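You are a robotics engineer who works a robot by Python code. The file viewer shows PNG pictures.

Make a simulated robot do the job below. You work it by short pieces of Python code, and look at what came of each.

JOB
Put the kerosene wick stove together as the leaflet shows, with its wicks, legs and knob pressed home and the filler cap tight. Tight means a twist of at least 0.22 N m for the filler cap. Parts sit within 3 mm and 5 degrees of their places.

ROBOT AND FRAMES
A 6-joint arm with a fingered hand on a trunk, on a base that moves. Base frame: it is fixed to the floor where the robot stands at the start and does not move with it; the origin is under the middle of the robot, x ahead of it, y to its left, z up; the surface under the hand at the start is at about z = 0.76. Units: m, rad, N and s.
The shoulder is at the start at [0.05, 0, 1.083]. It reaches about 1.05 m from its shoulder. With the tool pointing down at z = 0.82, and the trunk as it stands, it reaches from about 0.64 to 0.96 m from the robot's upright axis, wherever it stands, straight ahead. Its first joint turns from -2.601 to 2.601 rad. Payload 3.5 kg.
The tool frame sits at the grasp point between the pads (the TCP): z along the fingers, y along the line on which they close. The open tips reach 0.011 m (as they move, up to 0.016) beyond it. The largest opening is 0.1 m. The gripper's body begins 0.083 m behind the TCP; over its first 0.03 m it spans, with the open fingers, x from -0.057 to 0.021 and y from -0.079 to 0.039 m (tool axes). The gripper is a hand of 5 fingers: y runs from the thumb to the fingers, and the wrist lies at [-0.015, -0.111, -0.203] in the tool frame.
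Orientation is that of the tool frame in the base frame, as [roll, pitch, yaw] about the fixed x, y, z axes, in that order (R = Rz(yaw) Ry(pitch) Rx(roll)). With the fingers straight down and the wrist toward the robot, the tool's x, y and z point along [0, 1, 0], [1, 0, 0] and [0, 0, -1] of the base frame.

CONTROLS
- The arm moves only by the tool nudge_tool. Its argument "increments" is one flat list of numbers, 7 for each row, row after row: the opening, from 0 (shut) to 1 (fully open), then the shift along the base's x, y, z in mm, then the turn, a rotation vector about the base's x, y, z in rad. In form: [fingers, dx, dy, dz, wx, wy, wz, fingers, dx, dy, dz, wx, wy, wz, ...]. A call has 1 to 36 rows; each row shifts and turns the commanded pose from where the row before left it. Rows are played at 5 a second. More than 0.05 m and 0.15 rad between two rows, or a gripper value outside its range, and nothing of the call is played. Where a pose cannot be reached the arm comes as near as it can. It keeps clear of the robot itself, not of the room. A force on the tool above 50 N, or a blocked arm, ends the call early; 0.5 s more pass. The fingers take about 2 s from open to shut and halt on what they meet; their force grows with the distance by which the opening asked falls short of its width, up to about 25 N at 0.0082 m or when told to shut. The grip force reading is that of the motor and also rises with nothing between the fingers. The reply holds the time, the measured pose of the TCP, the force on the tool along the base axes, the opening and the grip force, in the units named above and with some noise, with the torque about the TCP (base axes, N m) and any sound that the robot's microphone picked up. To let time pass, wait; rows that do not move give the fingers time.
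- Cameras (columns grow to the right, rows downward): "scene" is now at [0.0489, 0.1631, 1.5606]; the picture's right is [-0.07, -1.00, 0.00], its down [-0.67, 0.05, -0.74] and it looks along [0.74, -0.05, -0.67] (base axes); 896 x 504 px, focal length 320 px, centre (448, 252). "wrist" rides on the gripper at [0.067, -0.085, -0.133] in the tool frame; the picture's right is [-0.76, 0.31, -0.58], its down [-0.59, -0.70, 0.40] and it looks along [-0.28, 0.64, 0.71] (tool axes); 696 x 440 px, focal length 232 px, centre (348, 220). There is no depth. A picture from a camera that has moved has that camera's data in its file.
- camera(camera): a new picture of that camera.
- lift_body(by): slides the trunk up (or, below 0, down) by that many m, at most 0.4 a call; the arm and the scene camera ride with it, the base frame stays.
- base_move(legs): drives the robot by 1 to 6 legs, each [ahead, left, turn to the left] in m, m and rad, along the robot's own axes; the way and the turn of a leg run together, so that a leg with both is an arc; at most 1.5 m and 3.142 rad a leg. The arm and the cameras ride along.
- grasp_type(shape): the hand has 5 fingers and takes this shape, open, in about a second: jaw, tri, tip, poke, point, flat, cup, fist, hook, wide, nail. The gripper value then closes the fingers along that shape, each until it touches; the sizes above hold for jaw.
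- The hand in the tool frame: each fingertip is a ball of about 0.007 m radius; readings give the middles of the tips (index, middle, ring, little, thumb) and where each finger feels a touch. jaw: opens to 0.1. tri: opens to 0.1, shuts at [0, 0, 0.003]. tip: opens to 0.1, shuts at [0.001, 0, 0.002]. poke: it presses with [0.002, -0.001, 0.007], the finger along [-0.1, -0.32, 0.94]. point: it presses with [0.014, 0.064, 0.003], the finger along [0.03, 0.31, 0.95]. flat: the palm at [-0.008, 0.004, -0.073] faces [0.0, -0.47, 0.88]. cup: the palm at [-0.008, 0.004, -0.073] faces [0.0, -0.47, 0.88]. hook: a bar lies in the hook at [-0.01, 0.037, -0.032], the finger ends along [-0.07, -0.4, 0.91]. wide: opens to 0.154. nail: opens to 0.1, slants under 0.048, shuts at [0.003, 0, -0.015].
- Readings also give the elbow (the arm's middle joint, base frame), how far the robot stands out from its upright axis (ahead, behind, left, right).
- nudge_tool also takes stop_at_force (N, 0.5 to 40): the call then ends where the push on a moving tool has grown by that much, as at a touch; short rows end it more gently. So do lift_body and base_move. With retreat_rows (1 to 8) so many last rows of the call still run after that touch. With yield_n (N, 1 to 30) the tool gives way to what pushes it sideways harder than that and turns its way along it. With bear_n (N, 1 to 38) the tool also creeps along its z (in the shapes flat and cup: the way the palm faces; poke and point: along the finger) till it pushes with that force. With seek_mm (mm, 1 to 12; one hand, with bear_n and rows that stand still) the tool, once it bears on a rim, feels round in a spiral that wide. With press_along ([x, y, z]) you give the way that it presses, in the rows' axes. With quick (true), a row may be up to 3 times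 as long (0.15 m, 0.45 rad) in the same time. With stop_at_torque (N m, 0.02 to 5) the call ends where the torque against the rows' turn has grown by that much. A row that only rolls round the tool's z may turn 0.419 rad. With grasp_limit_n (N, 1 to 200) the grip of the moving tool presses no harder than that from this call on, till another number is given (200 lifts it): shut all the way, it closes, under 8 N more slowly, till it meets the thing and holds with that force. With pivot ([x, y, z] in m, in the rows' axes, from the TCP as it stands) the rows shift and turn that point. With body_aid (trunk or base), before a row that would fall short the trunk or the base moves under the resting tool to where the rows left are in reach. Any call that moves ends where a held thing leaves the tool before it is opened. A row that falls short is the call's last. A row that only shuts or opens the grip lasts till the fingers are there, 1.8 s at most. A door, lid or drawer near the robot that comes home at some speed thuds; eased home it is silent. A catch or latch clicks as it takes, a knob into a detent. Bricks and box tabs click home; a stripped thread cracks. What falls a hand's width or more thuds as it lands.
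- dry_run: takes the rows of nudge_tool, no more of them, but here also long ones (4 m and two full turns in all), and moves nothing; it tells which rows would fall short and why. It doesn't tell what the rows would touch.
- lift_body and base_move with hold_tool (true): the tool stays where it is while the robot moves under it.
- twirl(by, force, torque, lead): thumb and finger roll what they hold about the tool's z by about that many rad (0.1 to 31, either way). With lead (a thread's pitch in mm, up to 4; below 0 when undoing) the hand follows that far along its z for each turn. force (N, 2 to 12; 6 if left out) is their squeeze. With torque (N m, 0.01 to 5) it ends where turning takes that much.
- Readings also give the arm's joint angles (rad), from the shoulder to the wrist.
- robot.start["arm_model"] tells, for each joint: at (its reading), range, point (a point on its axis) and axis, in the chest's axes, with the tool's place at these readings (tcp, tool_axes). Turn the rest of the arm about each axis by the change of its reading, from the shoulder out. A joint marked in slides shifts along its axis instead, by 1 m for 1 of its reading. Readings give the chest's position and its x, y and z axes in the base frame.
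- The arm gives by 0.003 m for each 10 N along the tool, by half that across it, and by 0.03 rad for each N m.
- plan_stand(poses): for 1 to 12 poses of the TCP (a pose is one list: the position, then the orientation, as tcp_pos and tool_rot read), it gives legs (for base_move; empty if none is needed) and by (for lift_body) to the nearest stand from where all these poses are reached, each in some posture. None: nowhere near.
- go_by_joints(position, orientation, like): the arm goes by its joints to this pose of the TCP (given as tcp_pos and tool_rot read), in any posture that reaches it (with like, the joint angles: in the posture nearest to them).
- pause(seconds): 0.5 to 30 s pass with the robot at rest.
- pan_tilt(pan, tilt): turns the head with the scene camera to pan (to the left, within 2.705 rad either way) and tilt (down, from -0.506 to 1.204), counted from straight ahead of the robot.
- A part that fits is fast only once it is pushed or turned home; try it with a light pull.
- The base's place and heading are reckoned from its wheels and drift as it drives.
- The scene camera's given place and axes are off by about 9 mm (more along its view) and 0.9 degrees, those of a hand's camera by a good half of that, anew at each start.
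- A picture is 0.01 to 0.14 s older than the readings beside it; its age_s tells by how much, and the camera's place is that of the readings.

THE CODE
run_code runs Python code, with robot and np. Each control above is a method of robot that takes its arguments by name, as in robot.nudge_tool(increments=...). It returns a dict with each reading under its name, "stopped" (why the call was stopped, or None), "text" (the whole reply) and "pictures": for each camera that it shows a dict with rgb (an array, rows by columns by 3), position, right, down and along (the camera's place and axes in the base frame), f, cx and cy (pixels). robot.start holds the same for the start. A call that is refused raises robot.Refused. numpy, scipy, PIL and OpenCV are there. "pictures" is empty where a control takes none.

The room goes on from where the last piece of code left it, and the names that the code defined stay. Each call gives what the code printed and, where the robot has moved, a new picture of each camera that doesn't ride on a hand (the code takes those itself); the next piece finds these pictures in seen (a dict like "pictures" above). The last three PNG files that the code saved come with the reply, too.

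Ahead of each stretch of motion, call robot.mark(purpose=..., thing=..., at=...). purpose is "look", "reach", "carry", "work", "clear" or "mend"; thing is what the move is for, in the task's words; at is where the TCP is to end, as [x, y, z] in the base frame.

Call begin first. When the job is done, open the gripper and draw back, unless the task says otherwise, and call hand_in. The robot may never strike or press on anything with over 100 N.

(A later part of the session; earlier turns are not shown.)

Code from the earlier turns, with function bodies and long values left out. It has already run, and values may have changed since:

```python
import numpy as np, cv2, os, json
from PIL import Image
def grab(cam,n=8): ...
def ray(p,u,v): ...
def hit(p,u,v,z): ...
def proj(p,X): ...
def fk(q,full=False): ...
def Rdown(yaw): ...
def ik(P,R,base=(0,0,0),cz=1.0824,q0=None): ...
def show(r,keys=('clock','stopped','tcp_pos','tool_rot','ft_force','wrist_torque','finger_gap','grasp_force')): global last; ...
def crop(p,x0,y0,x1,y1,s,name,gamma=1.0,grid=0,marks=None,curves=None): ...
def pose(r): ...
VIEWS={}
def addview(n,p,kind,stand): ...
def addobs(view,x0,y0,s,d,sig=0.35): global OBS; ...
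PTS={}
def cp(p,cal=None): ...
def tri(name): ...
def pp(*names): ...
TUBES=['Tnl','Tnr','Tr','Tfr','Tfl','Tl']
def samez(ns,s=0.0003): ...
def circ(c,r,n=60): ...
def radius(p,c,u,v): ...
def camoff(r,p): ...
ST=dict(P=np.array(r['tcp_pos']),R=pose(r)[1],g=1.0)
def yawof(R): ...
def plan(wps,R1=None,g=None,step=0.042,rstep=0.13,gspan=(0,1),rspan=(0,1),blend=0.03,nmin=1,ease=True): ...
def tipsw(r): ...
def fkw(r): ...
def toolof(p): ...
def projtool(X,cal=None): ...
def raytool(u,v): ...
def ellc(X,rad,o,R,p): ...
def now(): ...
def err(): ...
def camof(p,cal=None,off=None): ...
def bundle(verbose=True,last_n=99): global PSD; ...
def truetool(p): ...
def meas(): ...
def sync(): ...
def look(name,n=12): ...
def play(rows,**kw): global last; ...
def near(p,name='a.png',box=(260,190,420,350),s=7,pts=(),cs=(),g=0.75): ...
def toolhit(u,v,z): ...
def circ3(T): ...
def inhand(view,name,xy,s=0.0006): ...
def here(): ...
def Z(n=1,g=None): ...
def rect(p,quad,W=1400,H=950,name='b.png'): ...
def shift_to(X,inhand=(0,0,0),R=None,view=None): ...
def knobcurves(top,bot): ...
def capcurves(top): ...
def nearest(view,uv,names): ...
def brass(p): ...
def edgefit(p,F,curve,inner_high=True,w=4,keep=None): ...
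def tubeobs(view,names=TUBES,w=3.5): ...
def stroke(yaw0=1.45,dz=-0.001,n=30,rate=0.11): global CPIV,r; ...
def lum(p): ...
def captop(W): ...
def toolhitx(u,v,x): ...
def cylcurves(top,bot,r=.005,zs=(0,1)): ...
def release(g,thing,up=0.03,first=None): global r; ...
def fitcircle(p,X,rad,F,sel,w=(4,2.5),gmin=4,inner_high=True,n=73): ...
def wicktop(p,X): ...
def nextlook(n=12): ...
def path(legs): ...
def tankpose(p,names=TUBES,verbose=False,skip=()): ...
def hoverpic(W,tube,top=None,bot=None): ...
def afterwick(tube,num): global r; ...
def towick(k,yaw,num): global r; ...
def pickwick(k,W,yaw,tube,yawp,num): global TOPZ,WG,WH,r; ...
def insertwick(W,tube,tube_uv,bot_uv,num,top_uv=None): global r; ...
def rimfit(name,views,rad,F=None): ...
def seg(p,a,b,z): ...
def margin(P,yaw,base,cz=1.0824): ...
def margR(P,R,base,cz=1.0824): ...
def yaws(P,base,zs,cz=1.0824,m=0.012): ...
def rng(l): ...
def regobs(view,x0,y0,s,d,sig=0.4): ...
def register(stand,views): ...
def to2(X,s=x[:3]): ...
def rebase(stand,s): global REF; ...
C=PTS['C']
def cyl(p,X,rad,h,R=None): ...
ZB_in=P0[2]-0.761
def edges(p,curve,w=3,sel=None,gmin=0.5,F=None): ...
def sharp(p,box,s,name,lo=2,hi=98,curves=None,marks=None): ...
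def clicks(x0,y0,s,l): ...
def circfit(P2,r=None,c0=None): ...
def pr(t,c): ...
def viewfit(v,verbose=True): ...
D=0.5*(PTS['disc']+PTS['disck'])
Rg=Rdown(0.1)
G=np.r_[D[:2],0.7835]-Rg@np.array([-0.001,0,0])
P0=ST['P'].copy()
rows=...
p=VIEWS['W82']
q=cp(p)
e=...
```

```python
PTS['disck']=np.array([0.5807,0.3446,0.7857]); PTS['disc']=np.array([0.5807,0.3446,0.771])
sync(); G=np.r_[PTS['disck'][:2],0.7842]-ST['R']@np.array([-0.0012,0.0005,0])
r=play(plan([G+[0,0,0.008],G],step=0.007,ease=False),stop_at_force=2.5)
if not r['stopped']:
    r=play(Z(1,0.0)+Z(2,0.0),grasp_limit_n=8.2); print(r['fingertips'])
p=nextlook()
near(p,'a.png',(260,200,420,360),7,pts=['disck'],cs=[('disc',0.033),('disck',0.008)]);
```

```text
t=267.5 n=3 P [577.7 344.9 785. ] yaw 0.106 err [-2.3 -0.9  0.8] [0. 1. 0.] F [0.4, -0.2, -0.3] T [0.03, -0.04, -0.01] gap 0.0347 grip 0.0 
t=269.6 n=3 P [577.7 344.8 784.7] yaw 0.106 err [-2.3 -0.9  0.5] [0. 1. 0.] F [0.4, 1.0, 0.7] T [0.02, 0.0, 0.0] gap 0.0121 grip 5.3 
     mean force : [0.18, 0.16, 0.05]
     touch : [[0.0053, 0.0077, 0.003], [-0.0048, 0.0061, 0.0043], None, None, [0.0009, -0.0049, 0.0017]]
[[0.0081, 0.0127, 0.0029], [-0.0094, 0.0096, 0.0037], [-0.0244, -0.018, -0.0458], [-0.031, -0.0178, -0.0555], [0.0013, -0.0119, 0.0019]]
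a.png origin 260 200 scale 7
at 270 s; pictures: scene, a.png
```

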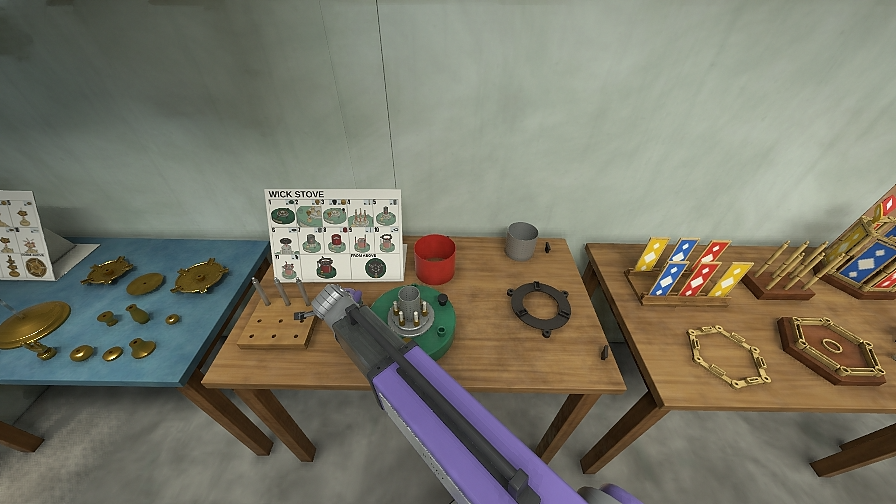

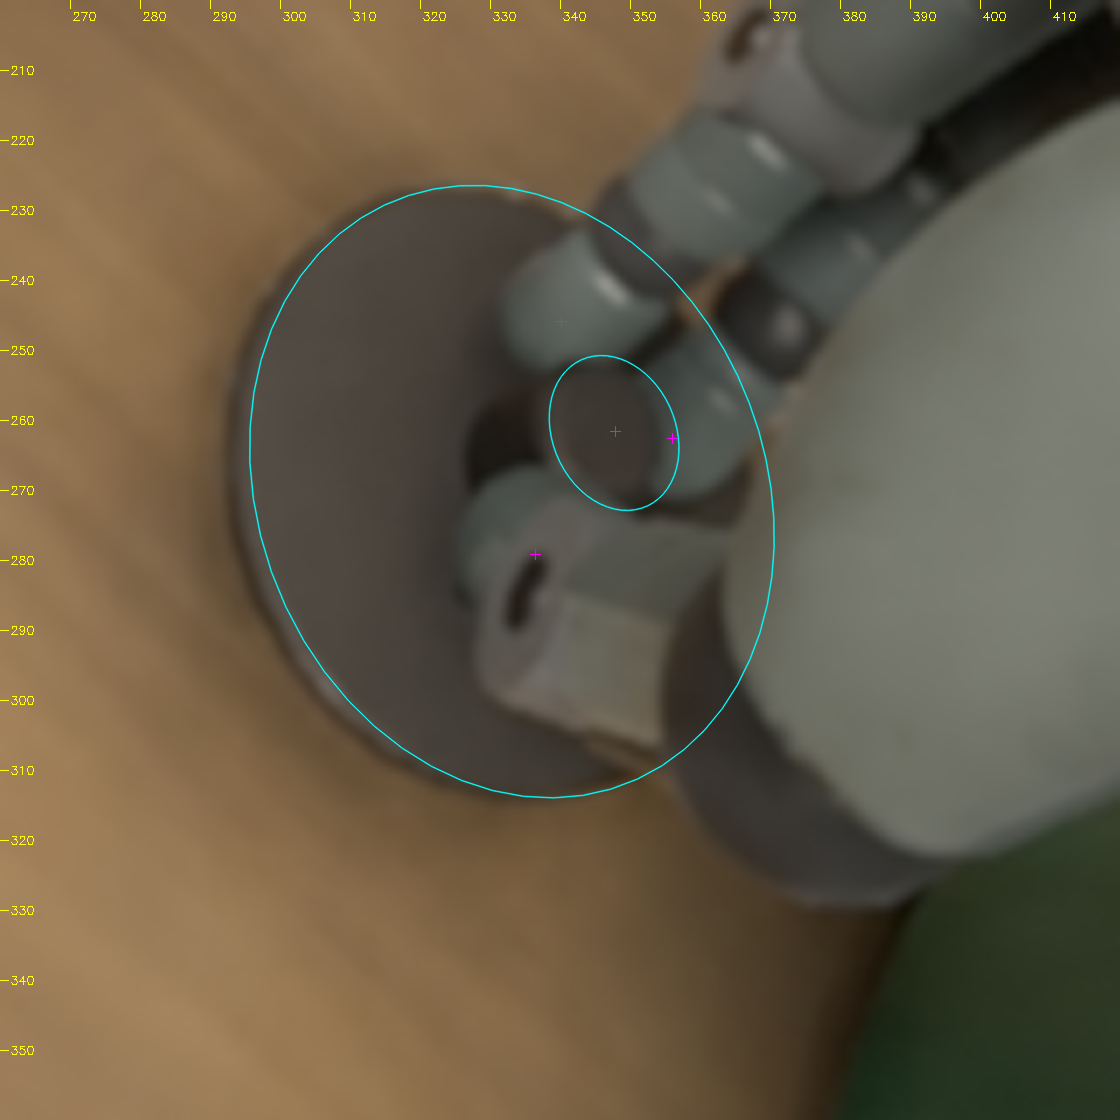

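```python
sync(); P0=ST['P'].copy(); ZB_d=P0[2]-0.761
Rp=Rdown(-0.55); inh=np.array([0.0,0.0012,0])
T=np.r_[C[:2],0.920+ZB_d-0.006]-Rp@inh; H=np.r_[T[:2],0.920+ZB_d+0.009]
robot.mark(purpose='carry',thing='flame spreader',at=[float(v) for v in T])
rows=Z(1)+plan([P0+[0,0,0.07],np.r_[0.567,0.285,0.965],np.r_[H[0]+0.003,H[1]+0.02,0.965],H],R1=Rp,step=0.038,rspan=(0.25,0.9),blend=0.05)
r=play(rows); print(r['fingertips'])
p=nextlook(); q=cp(p); Tt,Rt=truetool(p)
pl=Tt+Rt@np.array([0,0.0012,0.0137])
crop(p,220,190,420,390,6,'a.png',0.75,10,curves=[proj(q,circ(pl,0.033)),proj(q,circ(np.r_[C[:2],0.920],0.027)),proj(q,circ(np.r_[C[:2],0.836],0.027))]+[proj(q,circ(PTS['k'+t],0.005)) for t in TUBES]);
```

```text
t=272.6 n=12 P [548.4 158.7 954.2] yaw -0.554 err [2.8 2.5 1.5] [-6. -2. -4.] F [-0.1, -0.7, -0.8] T [0.01, -0.01, 0.01] gap 0.0114 grip 8.1 
     touch : [[0.0045, 0.0081, 0.0028], [-0.0057, 0.007, 0.0031], None, None, [0.0006, -0.0061, 0.0019]]
[[0.0081, 0.0127, 0.0029], [-0.0094, 0.0096, 0.0037], [-0.0239, -0.0202, -0.0552], [-0.0315, -0.0182, -0.0632], [0.0007, -0.012, 0.0022]]
a.png origin 220 190 scale 6
at 273 s; pictures: scene, a.png
```

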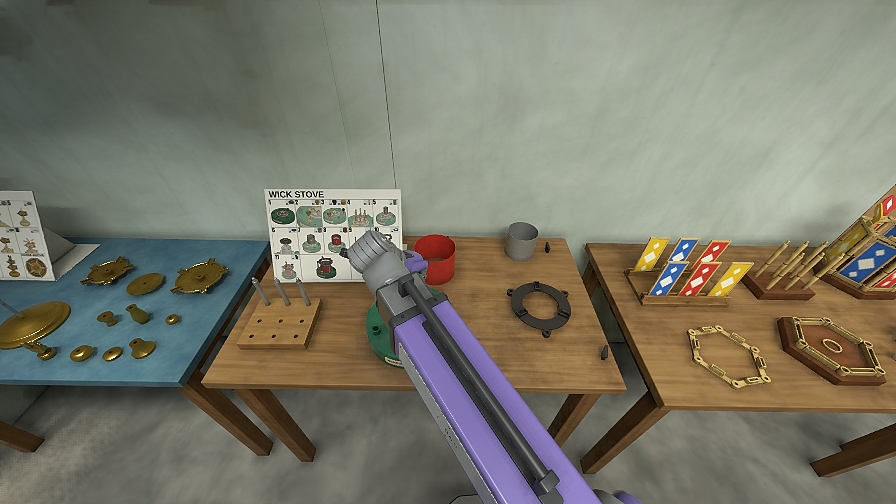

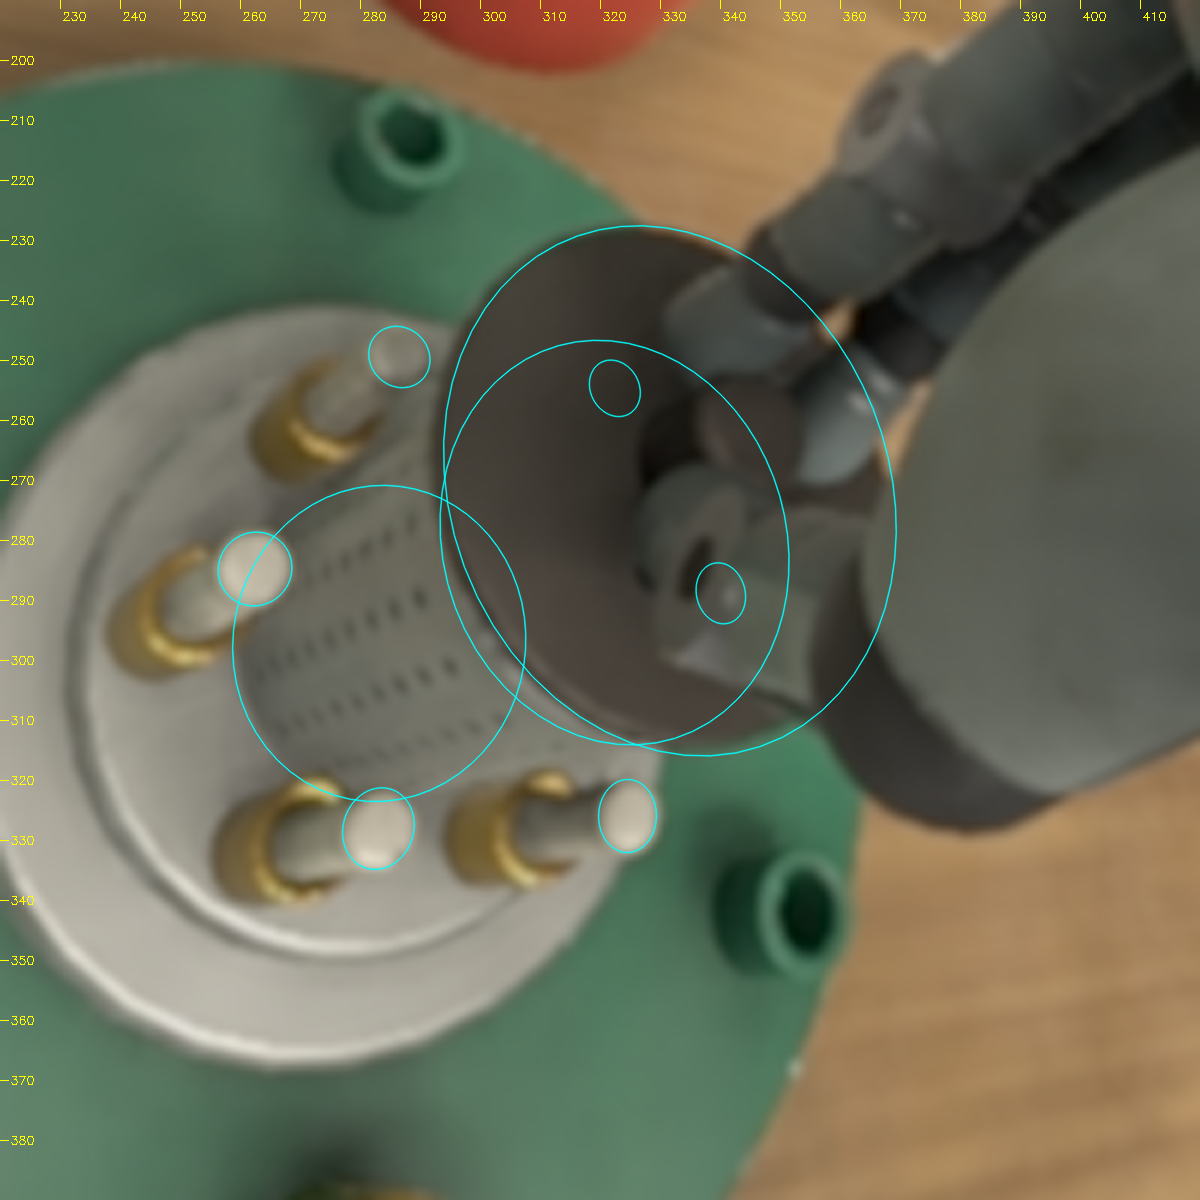

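```python
regobs('W81',200,170,5,dict(kTfl=(422,387),kTl=(303,574),kTnl=(421,794),Sf=(425,194)),0.35); viewfit('W81')
regobs('W84',220,190,6,dict(kTfl=(399,356),kTl=(254,568),kTnl=(379,828),kTnr=(628,815),Sf=(412,135),Sr=(804,912)),0.35); viewfit('W84')
p=VIEWS['W81']; q=cp(p)
e=edges(p,proj(q,circ(np.r_[C[0]+0.0005,C[1]-0.0015,0.920],0.027,121)),2.5,lambda n,e:(e[:,1]<300)&((n@np.array([-0.88,0.47]))<0.1))
for z in (0.919,0.920,0.921,0.922):
    P3=np.array([hit(q,*uv,z) for uv in e]); pr('sleeve top z=%.3f n=%d'%(z,len(e)),circfit(P3[:,:2],None,C[:2]))
for v in ('W83','W84'):
    p=VIEWS[v]; q=cp(p); Tt,Rt=truetool(p); pl=Tt+Rt@np.array([0.001,0.0015,0.0137])
    e=edges(p,proj(q,circ(pl,0.033,121)),3.5,lambda n,e:((e[:,0]<343)&(e[:,1]<250))|((e[:,1]>250)&(e[:,0]<348)))
    side=(np.array([hit(q,*uv,pl[2]) for uv in e])-pl)[:,:2]@(q['position']-pl)[:2]>0
    P3=np.array([hit(q,*uv,pl[2]-0.002*s) for uv,s in zip(e,side)]); c=circfit(P3[:,:2],None,pl[:2]); pr(v+' plate n=%d'%len(e),c); print('  inhand',(Rt.T@(np.r_[c[0],pl[2]]-Tt)*1000).round(1),'tool',(Tt*1000).round(1))
sharp(VIEWS['W84'],(280,215,380,325),10,'a.png',1,90);sharp(VIEWS['W83'],(280,215,380,325),10,'b.png',1,90);
```

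```text
W81 off [ 0.6  0.6 -0.7  0.6 -0.1  0. ] {'kTfl': [-0.2, -0.2], 'kTl': [0.1, 0.2], 'kTnl': [-0.2, -0.3], 'Sf': [0.1, 0.2]}
W84 off [ 0.1  0.1 -0.2 -0.8  0.6 -0.4] {'kTfl': [-0.1, -0.1], 'kTl': [0.0, -0.0], 'kTnl': [-0.2, -0.1], 'kTnr': [-0.2, -0.0], 'Sf': [0.2, 0.4], 'Sr': [0.5, -0.1]}
sleeve top z=0.919 n=59 [549.2 152.7] r 26.3 res 0.50
sleeve top z=0.920 n=59 [549.  153.4] r 26.1 res 0.49
sleeve top z=0.921 n=59 [548.8 154. ] r 25.9 res 0.49
sleeve top z=0.922 n=59 [548.6 154.6] r 25.8 res 0.49
W83 plate n=72 [579.2 346.1] r 32.8 res 0.44
  inhand [ 1.1  1.6 13.7] tool [577.7 344.8 784.7]
W84 plate n=73 [549.8 159.1] r 32.4 res 0.19
  inhand [ 1.2  0.9 13.7] tool [548.4 158.7 954. ]
a.png origin 280 215 scale 10
b.png origin 280 215 scale 10
at 273 s; pictures: a.png, b.png
```

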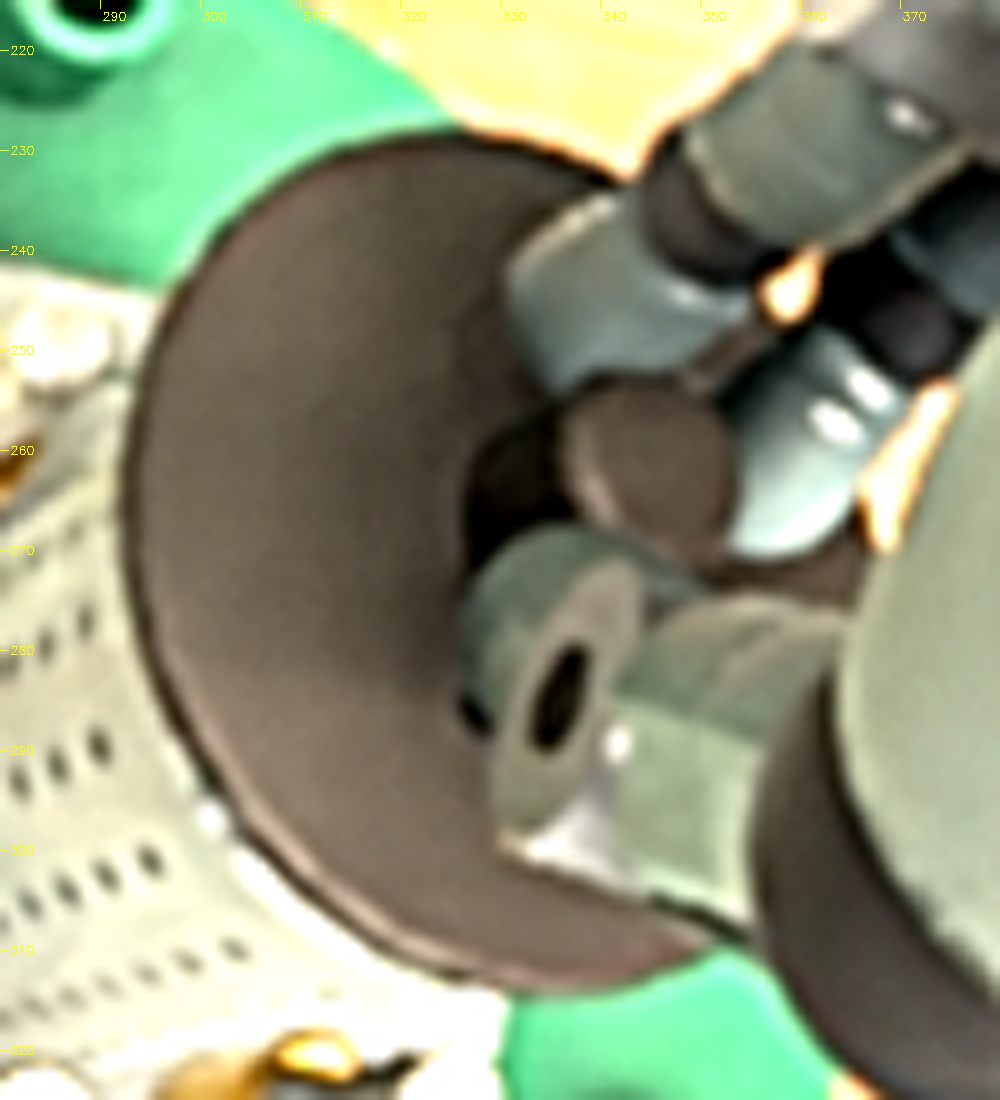

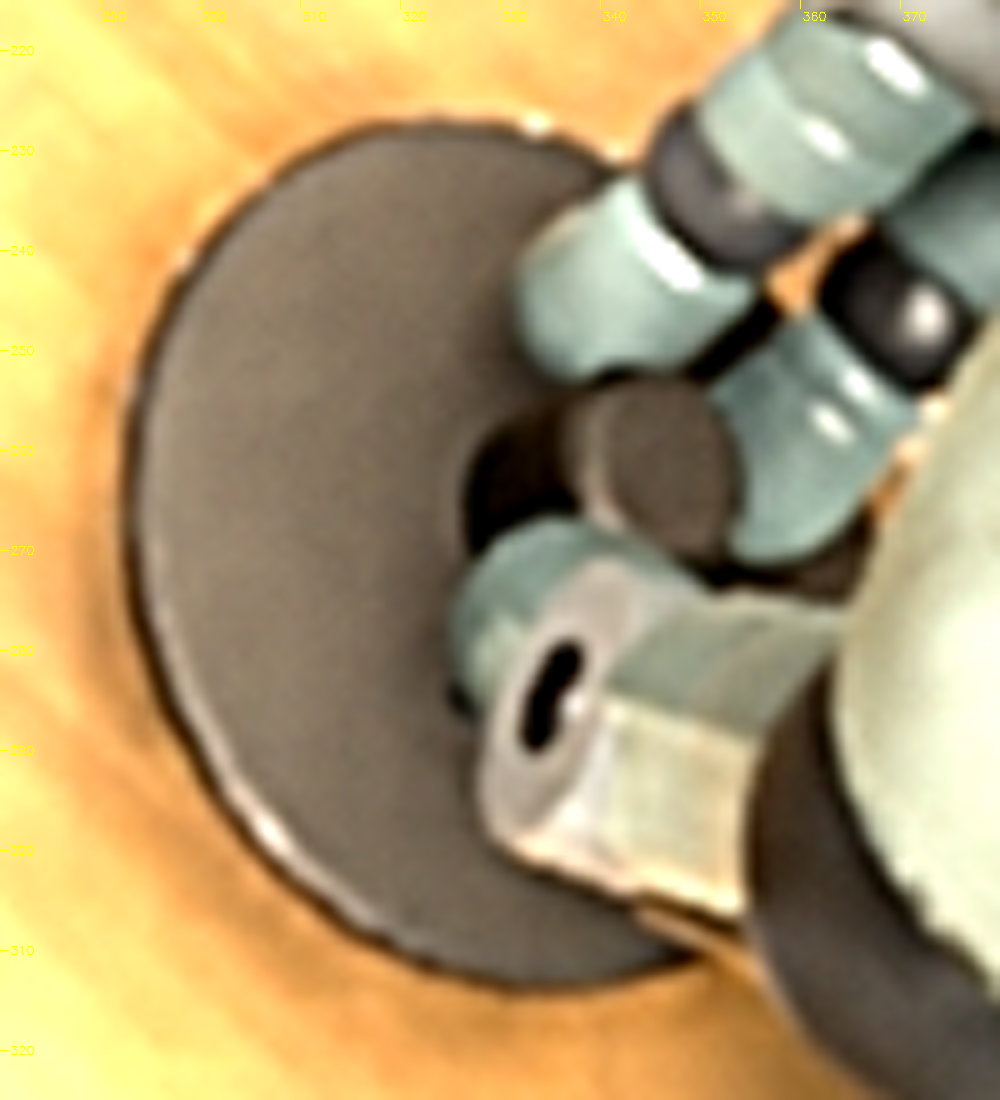

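```python
sync(); P0=ST['P'].copy()
rows=plan([P0+[-0.0022,-0.0038,-0.004]],step=0.003,ease=False)+[[ST['g'],0,0,-2.5,0,0,0]]*8
r=play(rows,stop_at_force=2.5)
print('spigot bottom z',meas()[0][2]-ZB_d)
p=nextlook(); q=cp(p); Tt,Rt=truetool(p)
sharp(p,(230,195,400,365),7,'a.png',1,95,curves=[proj(q,circ(np.r_[C[:2],0.9245],0.0328))]+[proj(q,circ(PTS['k'+t],0.005)) for t in TUBES]);
```

```text
t=274.9 n=10 P [545.6 154.1 937. ] yaw -0.554 err [-0.6 -0.8  6.8] [-1.  1. -0.] F [-0.3, 0.2, -0.1] T [-0.04, -0.01, 0.0] gap 0.0111 grip 8.2 STOP stopped in row 9: the force on the tool changed by as much as was asked; the commanded pose now lies on the row's line, as far along as the tool got
     touch : [[0.0043, 0.008, 0.0026], [-0.0051, 0.0071, 0.0031], None, None, [0.0008, -0.0065, 0.0024]]
     stopped in row 9 : the force on the tool changed by as much as was asked; the commanded pose now lies on the row's line, as far along as the tool got
spigot bottom z 0.913284795453382
a.png origin 230 195 scale 7
at 275 s; pictures: scene, a.png
```

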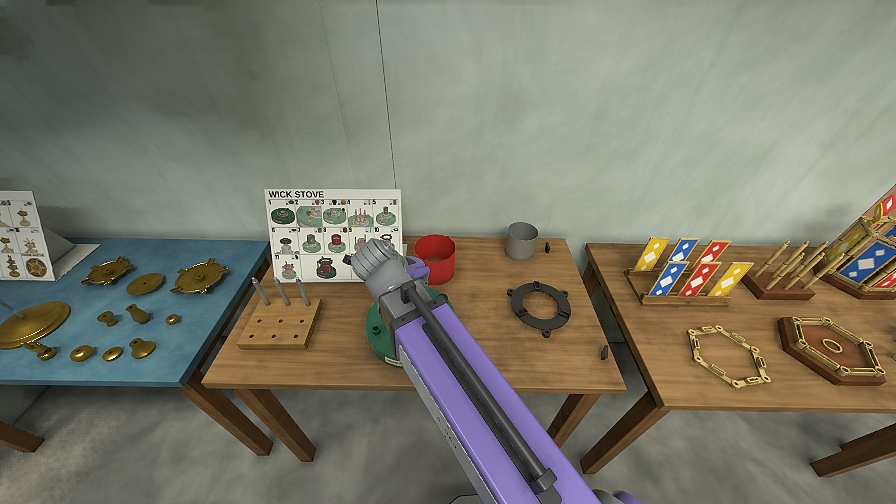

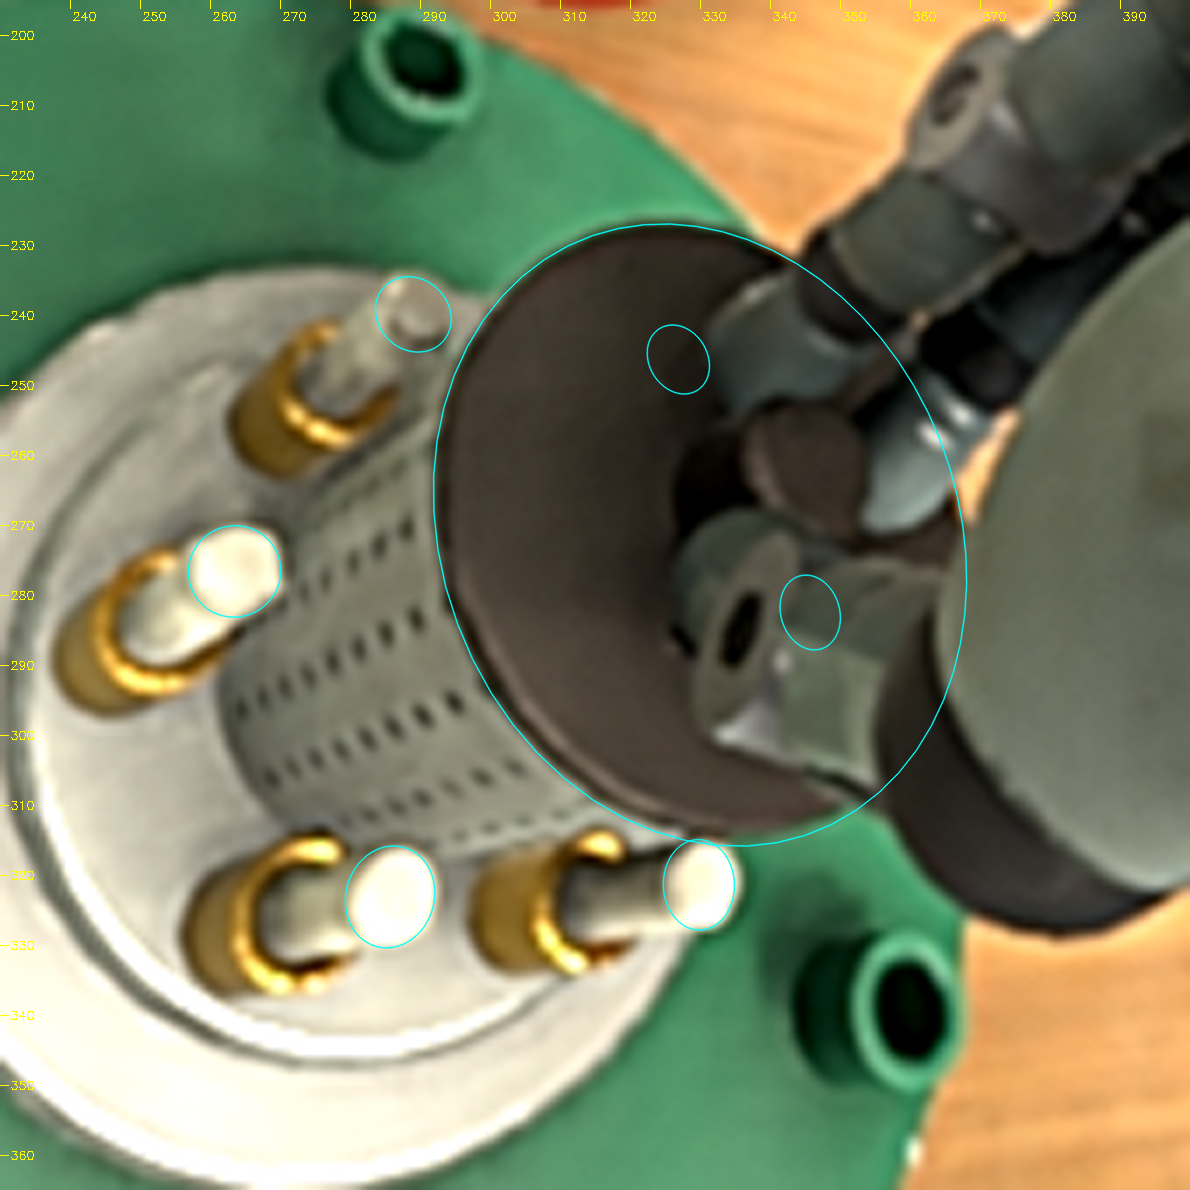

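```python
release(0.36,'flame spreader',up=0.04)
p=nextlook(); q=cp(p)
sharp(p,(210,195,400,385),6,'b.png',1,95,curves=[proj(q,circ(np.r_[C[:2],0.9235],0.0328))]+[proj(q,circ(PTS['k'+t],0.005)) for t in TUBES]);
Rg=Rdown(-0.45); G=np.r_[PTS['outer'][:2],0.84]-Rg@np.array([-0.005,0,0])
robot.mark(purpose='reach',thing='outer sleeve',at=[float(v) for v in G])
r=robot.grasp_type(shape='wide'); show(r); print(r['fingertips']); ST['g']=1.0
p=nextlook(); Image.fromarray(p['rgb']).resize((1392,880),Image.LANCZOS).save('a.png')
```

```text
t=277.2 n=5 P [544.7 152.9 978.4] yaw -0.553 err [-1.  -1.2  1.4] [ 1. -1.  1.] F [-0.6, -0.2, -0.5] T [-0.02, 0.02, -0.02] gap 0.0364 grip 0.1 
b.png origin 210 195 scale 6
clock=278.1 | stopped=None | tcp_pos=[0.5438, 0.153, 0.9778] | tool_rot=[3.136, 0.005, 1.018] | ft_force=[-0.5, 0.2, -1.2] | wrist_torque=[-0.01, 0.01, -0.02] | finger_gap=0.1515 | grasp_force=0.1
[[0.0069, 0.0823, -0.0186], [-0.0114, 0.0804, -0.0128], [-0.0279, 0.0752, -0.0126], [-0.0479, 0.0696, -0.0328], [-0.0007, -0.0838, -0.0119]]
at 278 s; pictures: scene, b.png, a.png
```

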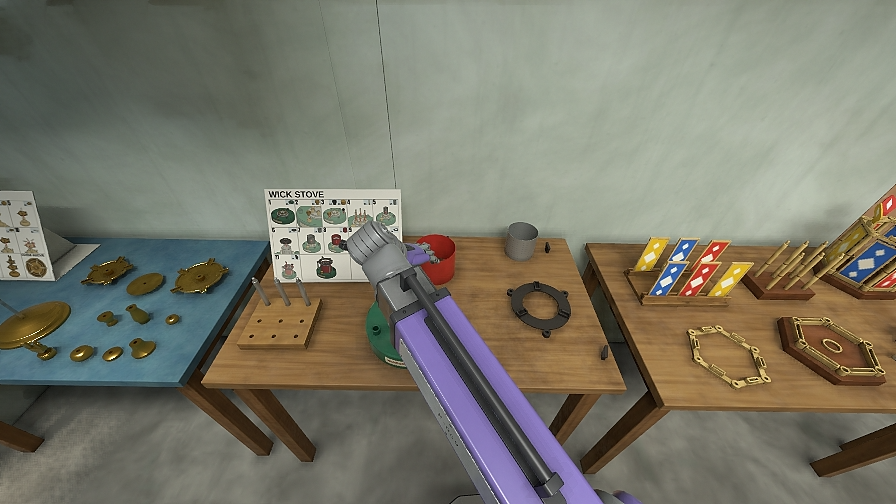

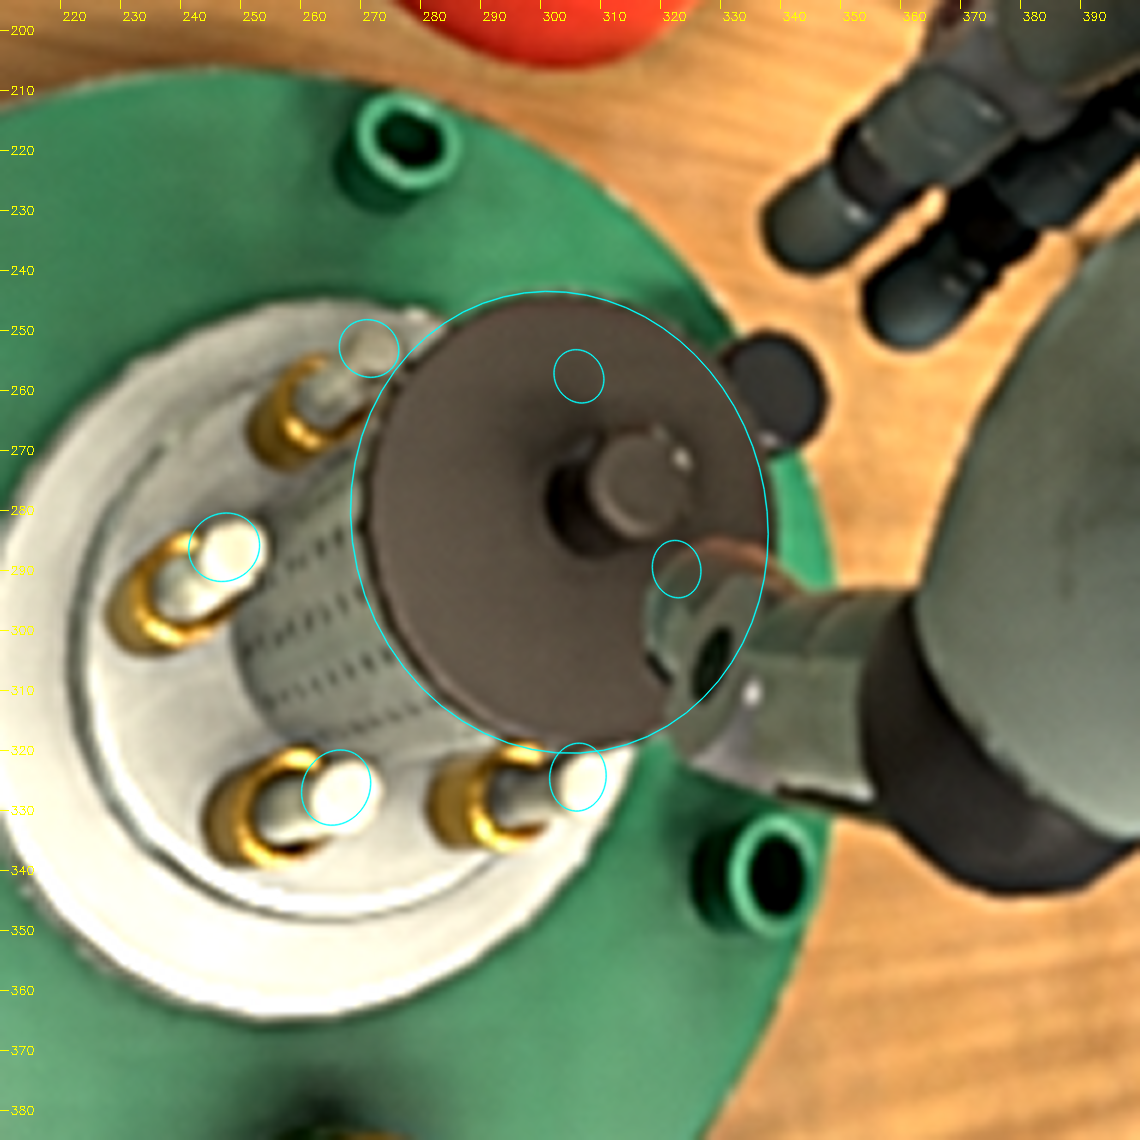

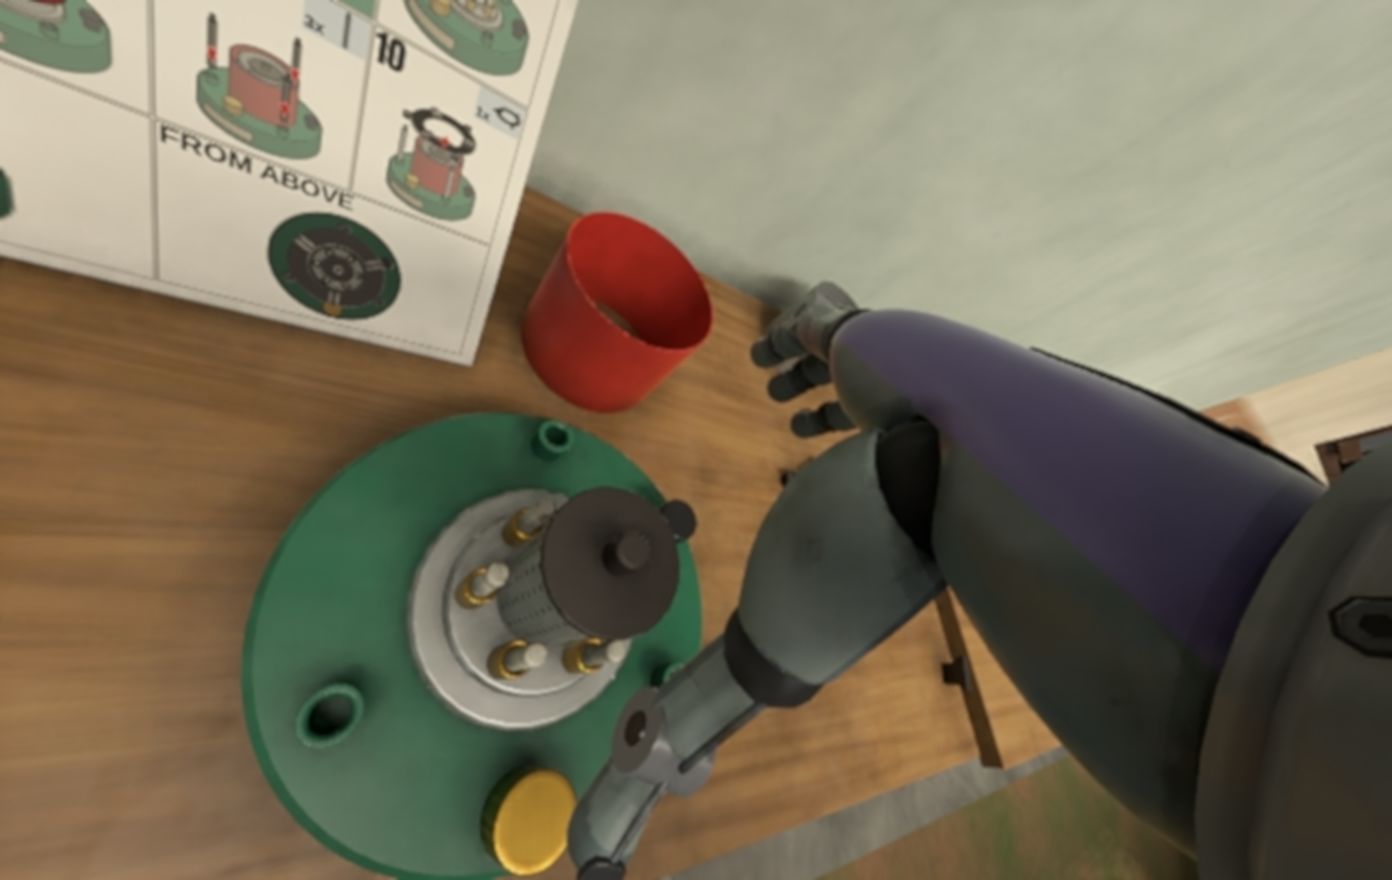

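```python
sync(); P0=ST['P'].copy()
rows=plan([np.r_[0.70,-0.06,0.965],np.r_[G[:2],0.93],np.r_[G[:2],0.872]],R1=Rg,g=0.84,step=0.044,blend=0.06,gspan=(0,0.5))
r=play(rows); print(r['fingertips'])
p=nextlook(); q=cp(p)
near(p,'a.png',(200,130,480,440),4,cs=[('outer',0.0535),(np.r_[PTS['outer'][:2],0.761],0.0535)]);
```

```text
t=281.7 n=15 P [ 877.9 -225.5  873.1] yaw -0.450 err [-1.2  0.6  1.1] [5. 1. 0.] F [-0.2, -0.3, -0.4] T [-0.02, -0.03, 0.01] gap 0.1289 grip 0.0 
[[0.0069, 0.0701, -0.0094], [-0.011, 0.0719, -0.0061], [-0.0268, 0.0719, -0.0087], [-0.0432, 0.0667, -0.0309], [0.0002, -0.0729, -0.0041]]
a.png origin 200 130 scale 4
at 282 s; pictures: scene, a.png
```

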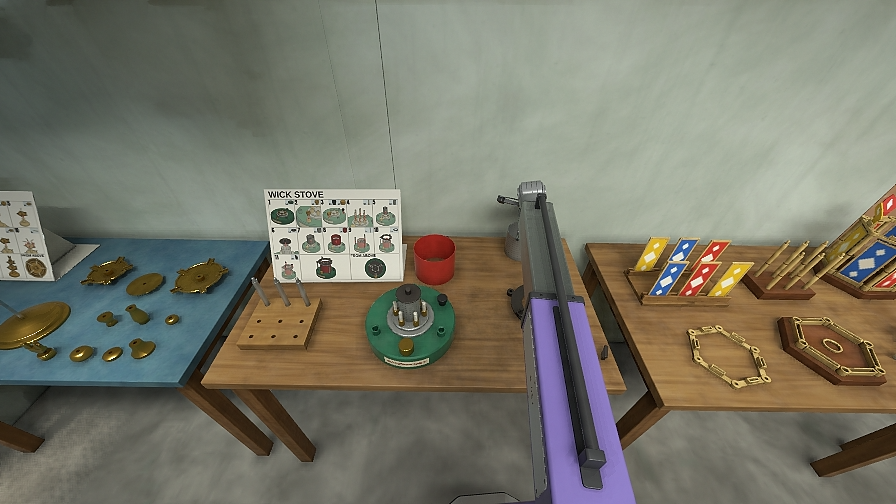

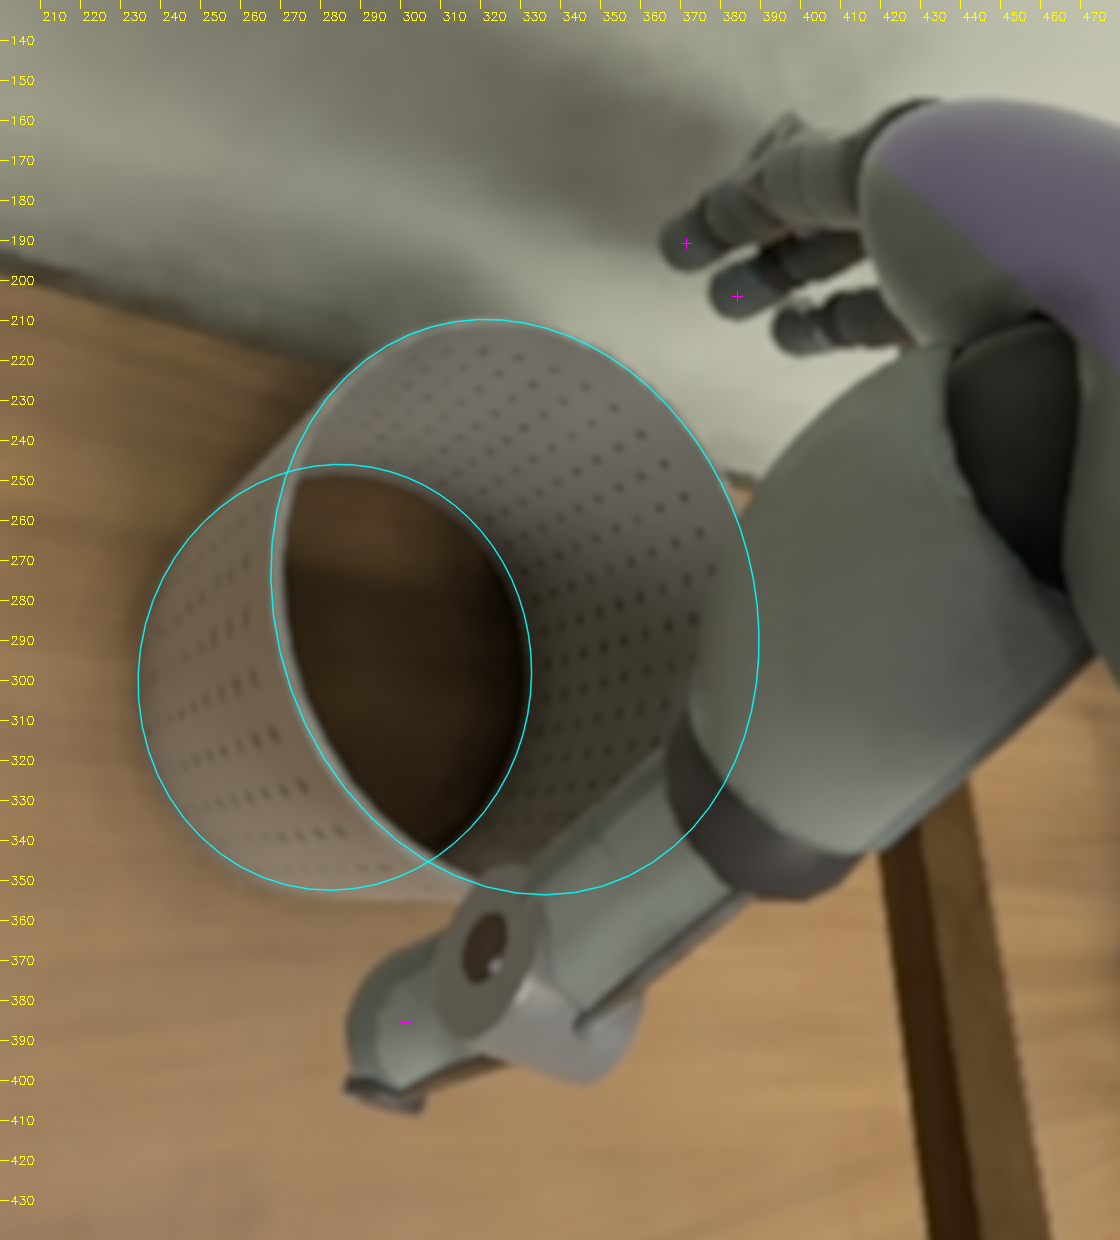

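```python
def toolx(u,v,x):
    o,d=raytool(u,v); return o+d*(x-o[0])/d[0]
print('g=0.84')
print('thumb IP',(toolx(321.5,366.5,0.009)*1000).round(1),'tip',(toolx(301,385.5,0.0002)*1000).round(1),'thumb link mid',(toolx(362,352,0.0)*1000).round(1))
print('index DIP',(toolx(383,183,0.007)*1000).round(1),'PIP',(toolx(397,170,0.007)*1000).round(1))
print('middle DIP',(toolx(395,196,-0.011)*1000).round(1))
print('g=1')
print('thumb IP',(toolx(318,363.5,0.009)*1000).round(1),'thumb link mid',(toolx(355,352,0.0)*1000).round(1))
print('index DIP',(toolx(395,169,0.007)*1000).round(1),'PIP',(toolx(409,155,0.007)*1000).round(1))
sharp(VIEWS['W87'],(270,300,420,440),7,'a.png',1,99,marks=[projtool(t) for t in np.array(VIEWS['W87']['r']['fingertips'])]);
sharp(VIEWS['W87'],(360,130,450,230),9,'b.png',1,99,marks=[projtool(t) for t in np.array(VIEWS['W87']['r']['fingertips'])]);
print(list(VIEWS)[-3:])
```

```text
g=0.84
thumb IP [  9.  -66.6 -33.1] tip [  0.2 -73.   -3.8] thumb link mid [  0.  -57.3 -44.7]
index DIP [  7.   68.2 -24.5] PIP [  7.   72.6 -39. ]
middle DIP [-11.   73.4 -19.1]
g=1
thumb IP [  9.  -65.6 -29.4] thumb link mid [  0.  -57.3 -40. ]
index DIP [  7.   77.4 -35.6] PIP [  7.   83.4 -49.2]
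a.png origin 270 300 scale 7
b.png origin 360 130 scale 9
['W86', 'W87', 'W88']
at 282 s; pictures: a.png, b.png
```

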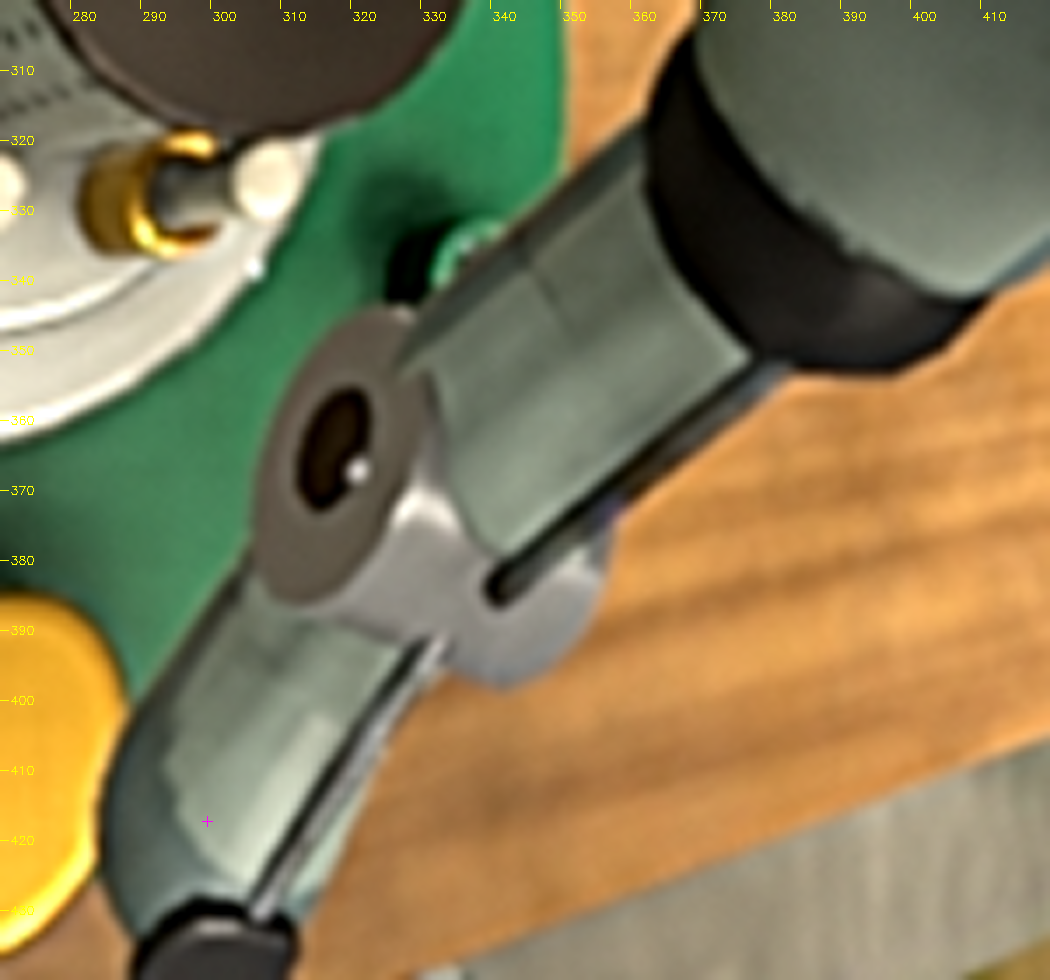

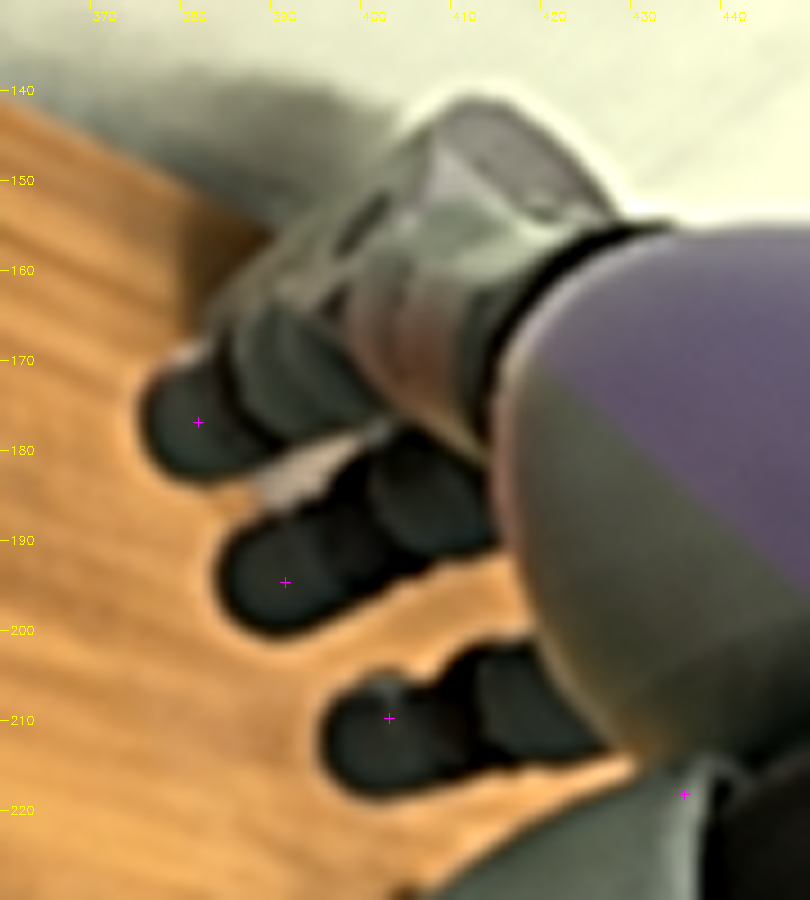

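```python
PTS['outer'][:2]+=[-0.0003,0.0002]
sync(); G=np.r_[PTS['outer'][:2],0.837]-Rg@np.array([-0.005,-0.001,0])
r=play(plan([G+[0,0,0.02],G],R1=Rg,step=0.015))
if abs(r['ft_force'][2])<2.5:
    r=play(Z(1,0.5)+Z(2,0.5),grasp_limit_n=12); print(r['fingertips'])
p=nextlook(); q=cp(p)
near(p,'a.png',(220,140,480,420),4,cs=[('outer',0.054),(np.r_[PTS['outer'][:2],0.761],0.054)]);
```

```text
t=282.9 n=4 P [ 880.3 -226.3  835.7] yaw -0.447 err [ 0.5  0.  -1.3] [-4.  3.  3.] F [0.2, 0.5, 0.4] T [-0.01, 0.01, -0.01] gap 0.1289 grip 0.0 
t=284.5 n=3 P [ 879.9 -226.4  838.3] yaw -0.446 err [ 0.2 -0.1  1.3] [2. 9. 4.] F [-1.5, -1.6, 5.1] T [0.19, 0.23, 0.1] gap 0.1028 grip 12.1 
     mean force : [-0.23, -0.57, 2.69]
     touch : [[0.0061, 0.047, -0.0201], [-0.0114, 0.0488, 0.0041], [-0.0257, 0.0457, -0.0199], None, [-0.0006, -0.0584, -0.0187]]
[[0.0071, 0.0597, -0.0021], [-0.0112, 0.0538, 0.0044], [-0.0283, 0.0565, -0.0003], [-0.0423, 0.0493, -0.0182], [0.0013, -0.0626, 0.0011]]
a.png origin 220 140 scale 4
at 284 s; pictures: scene, a.png
```

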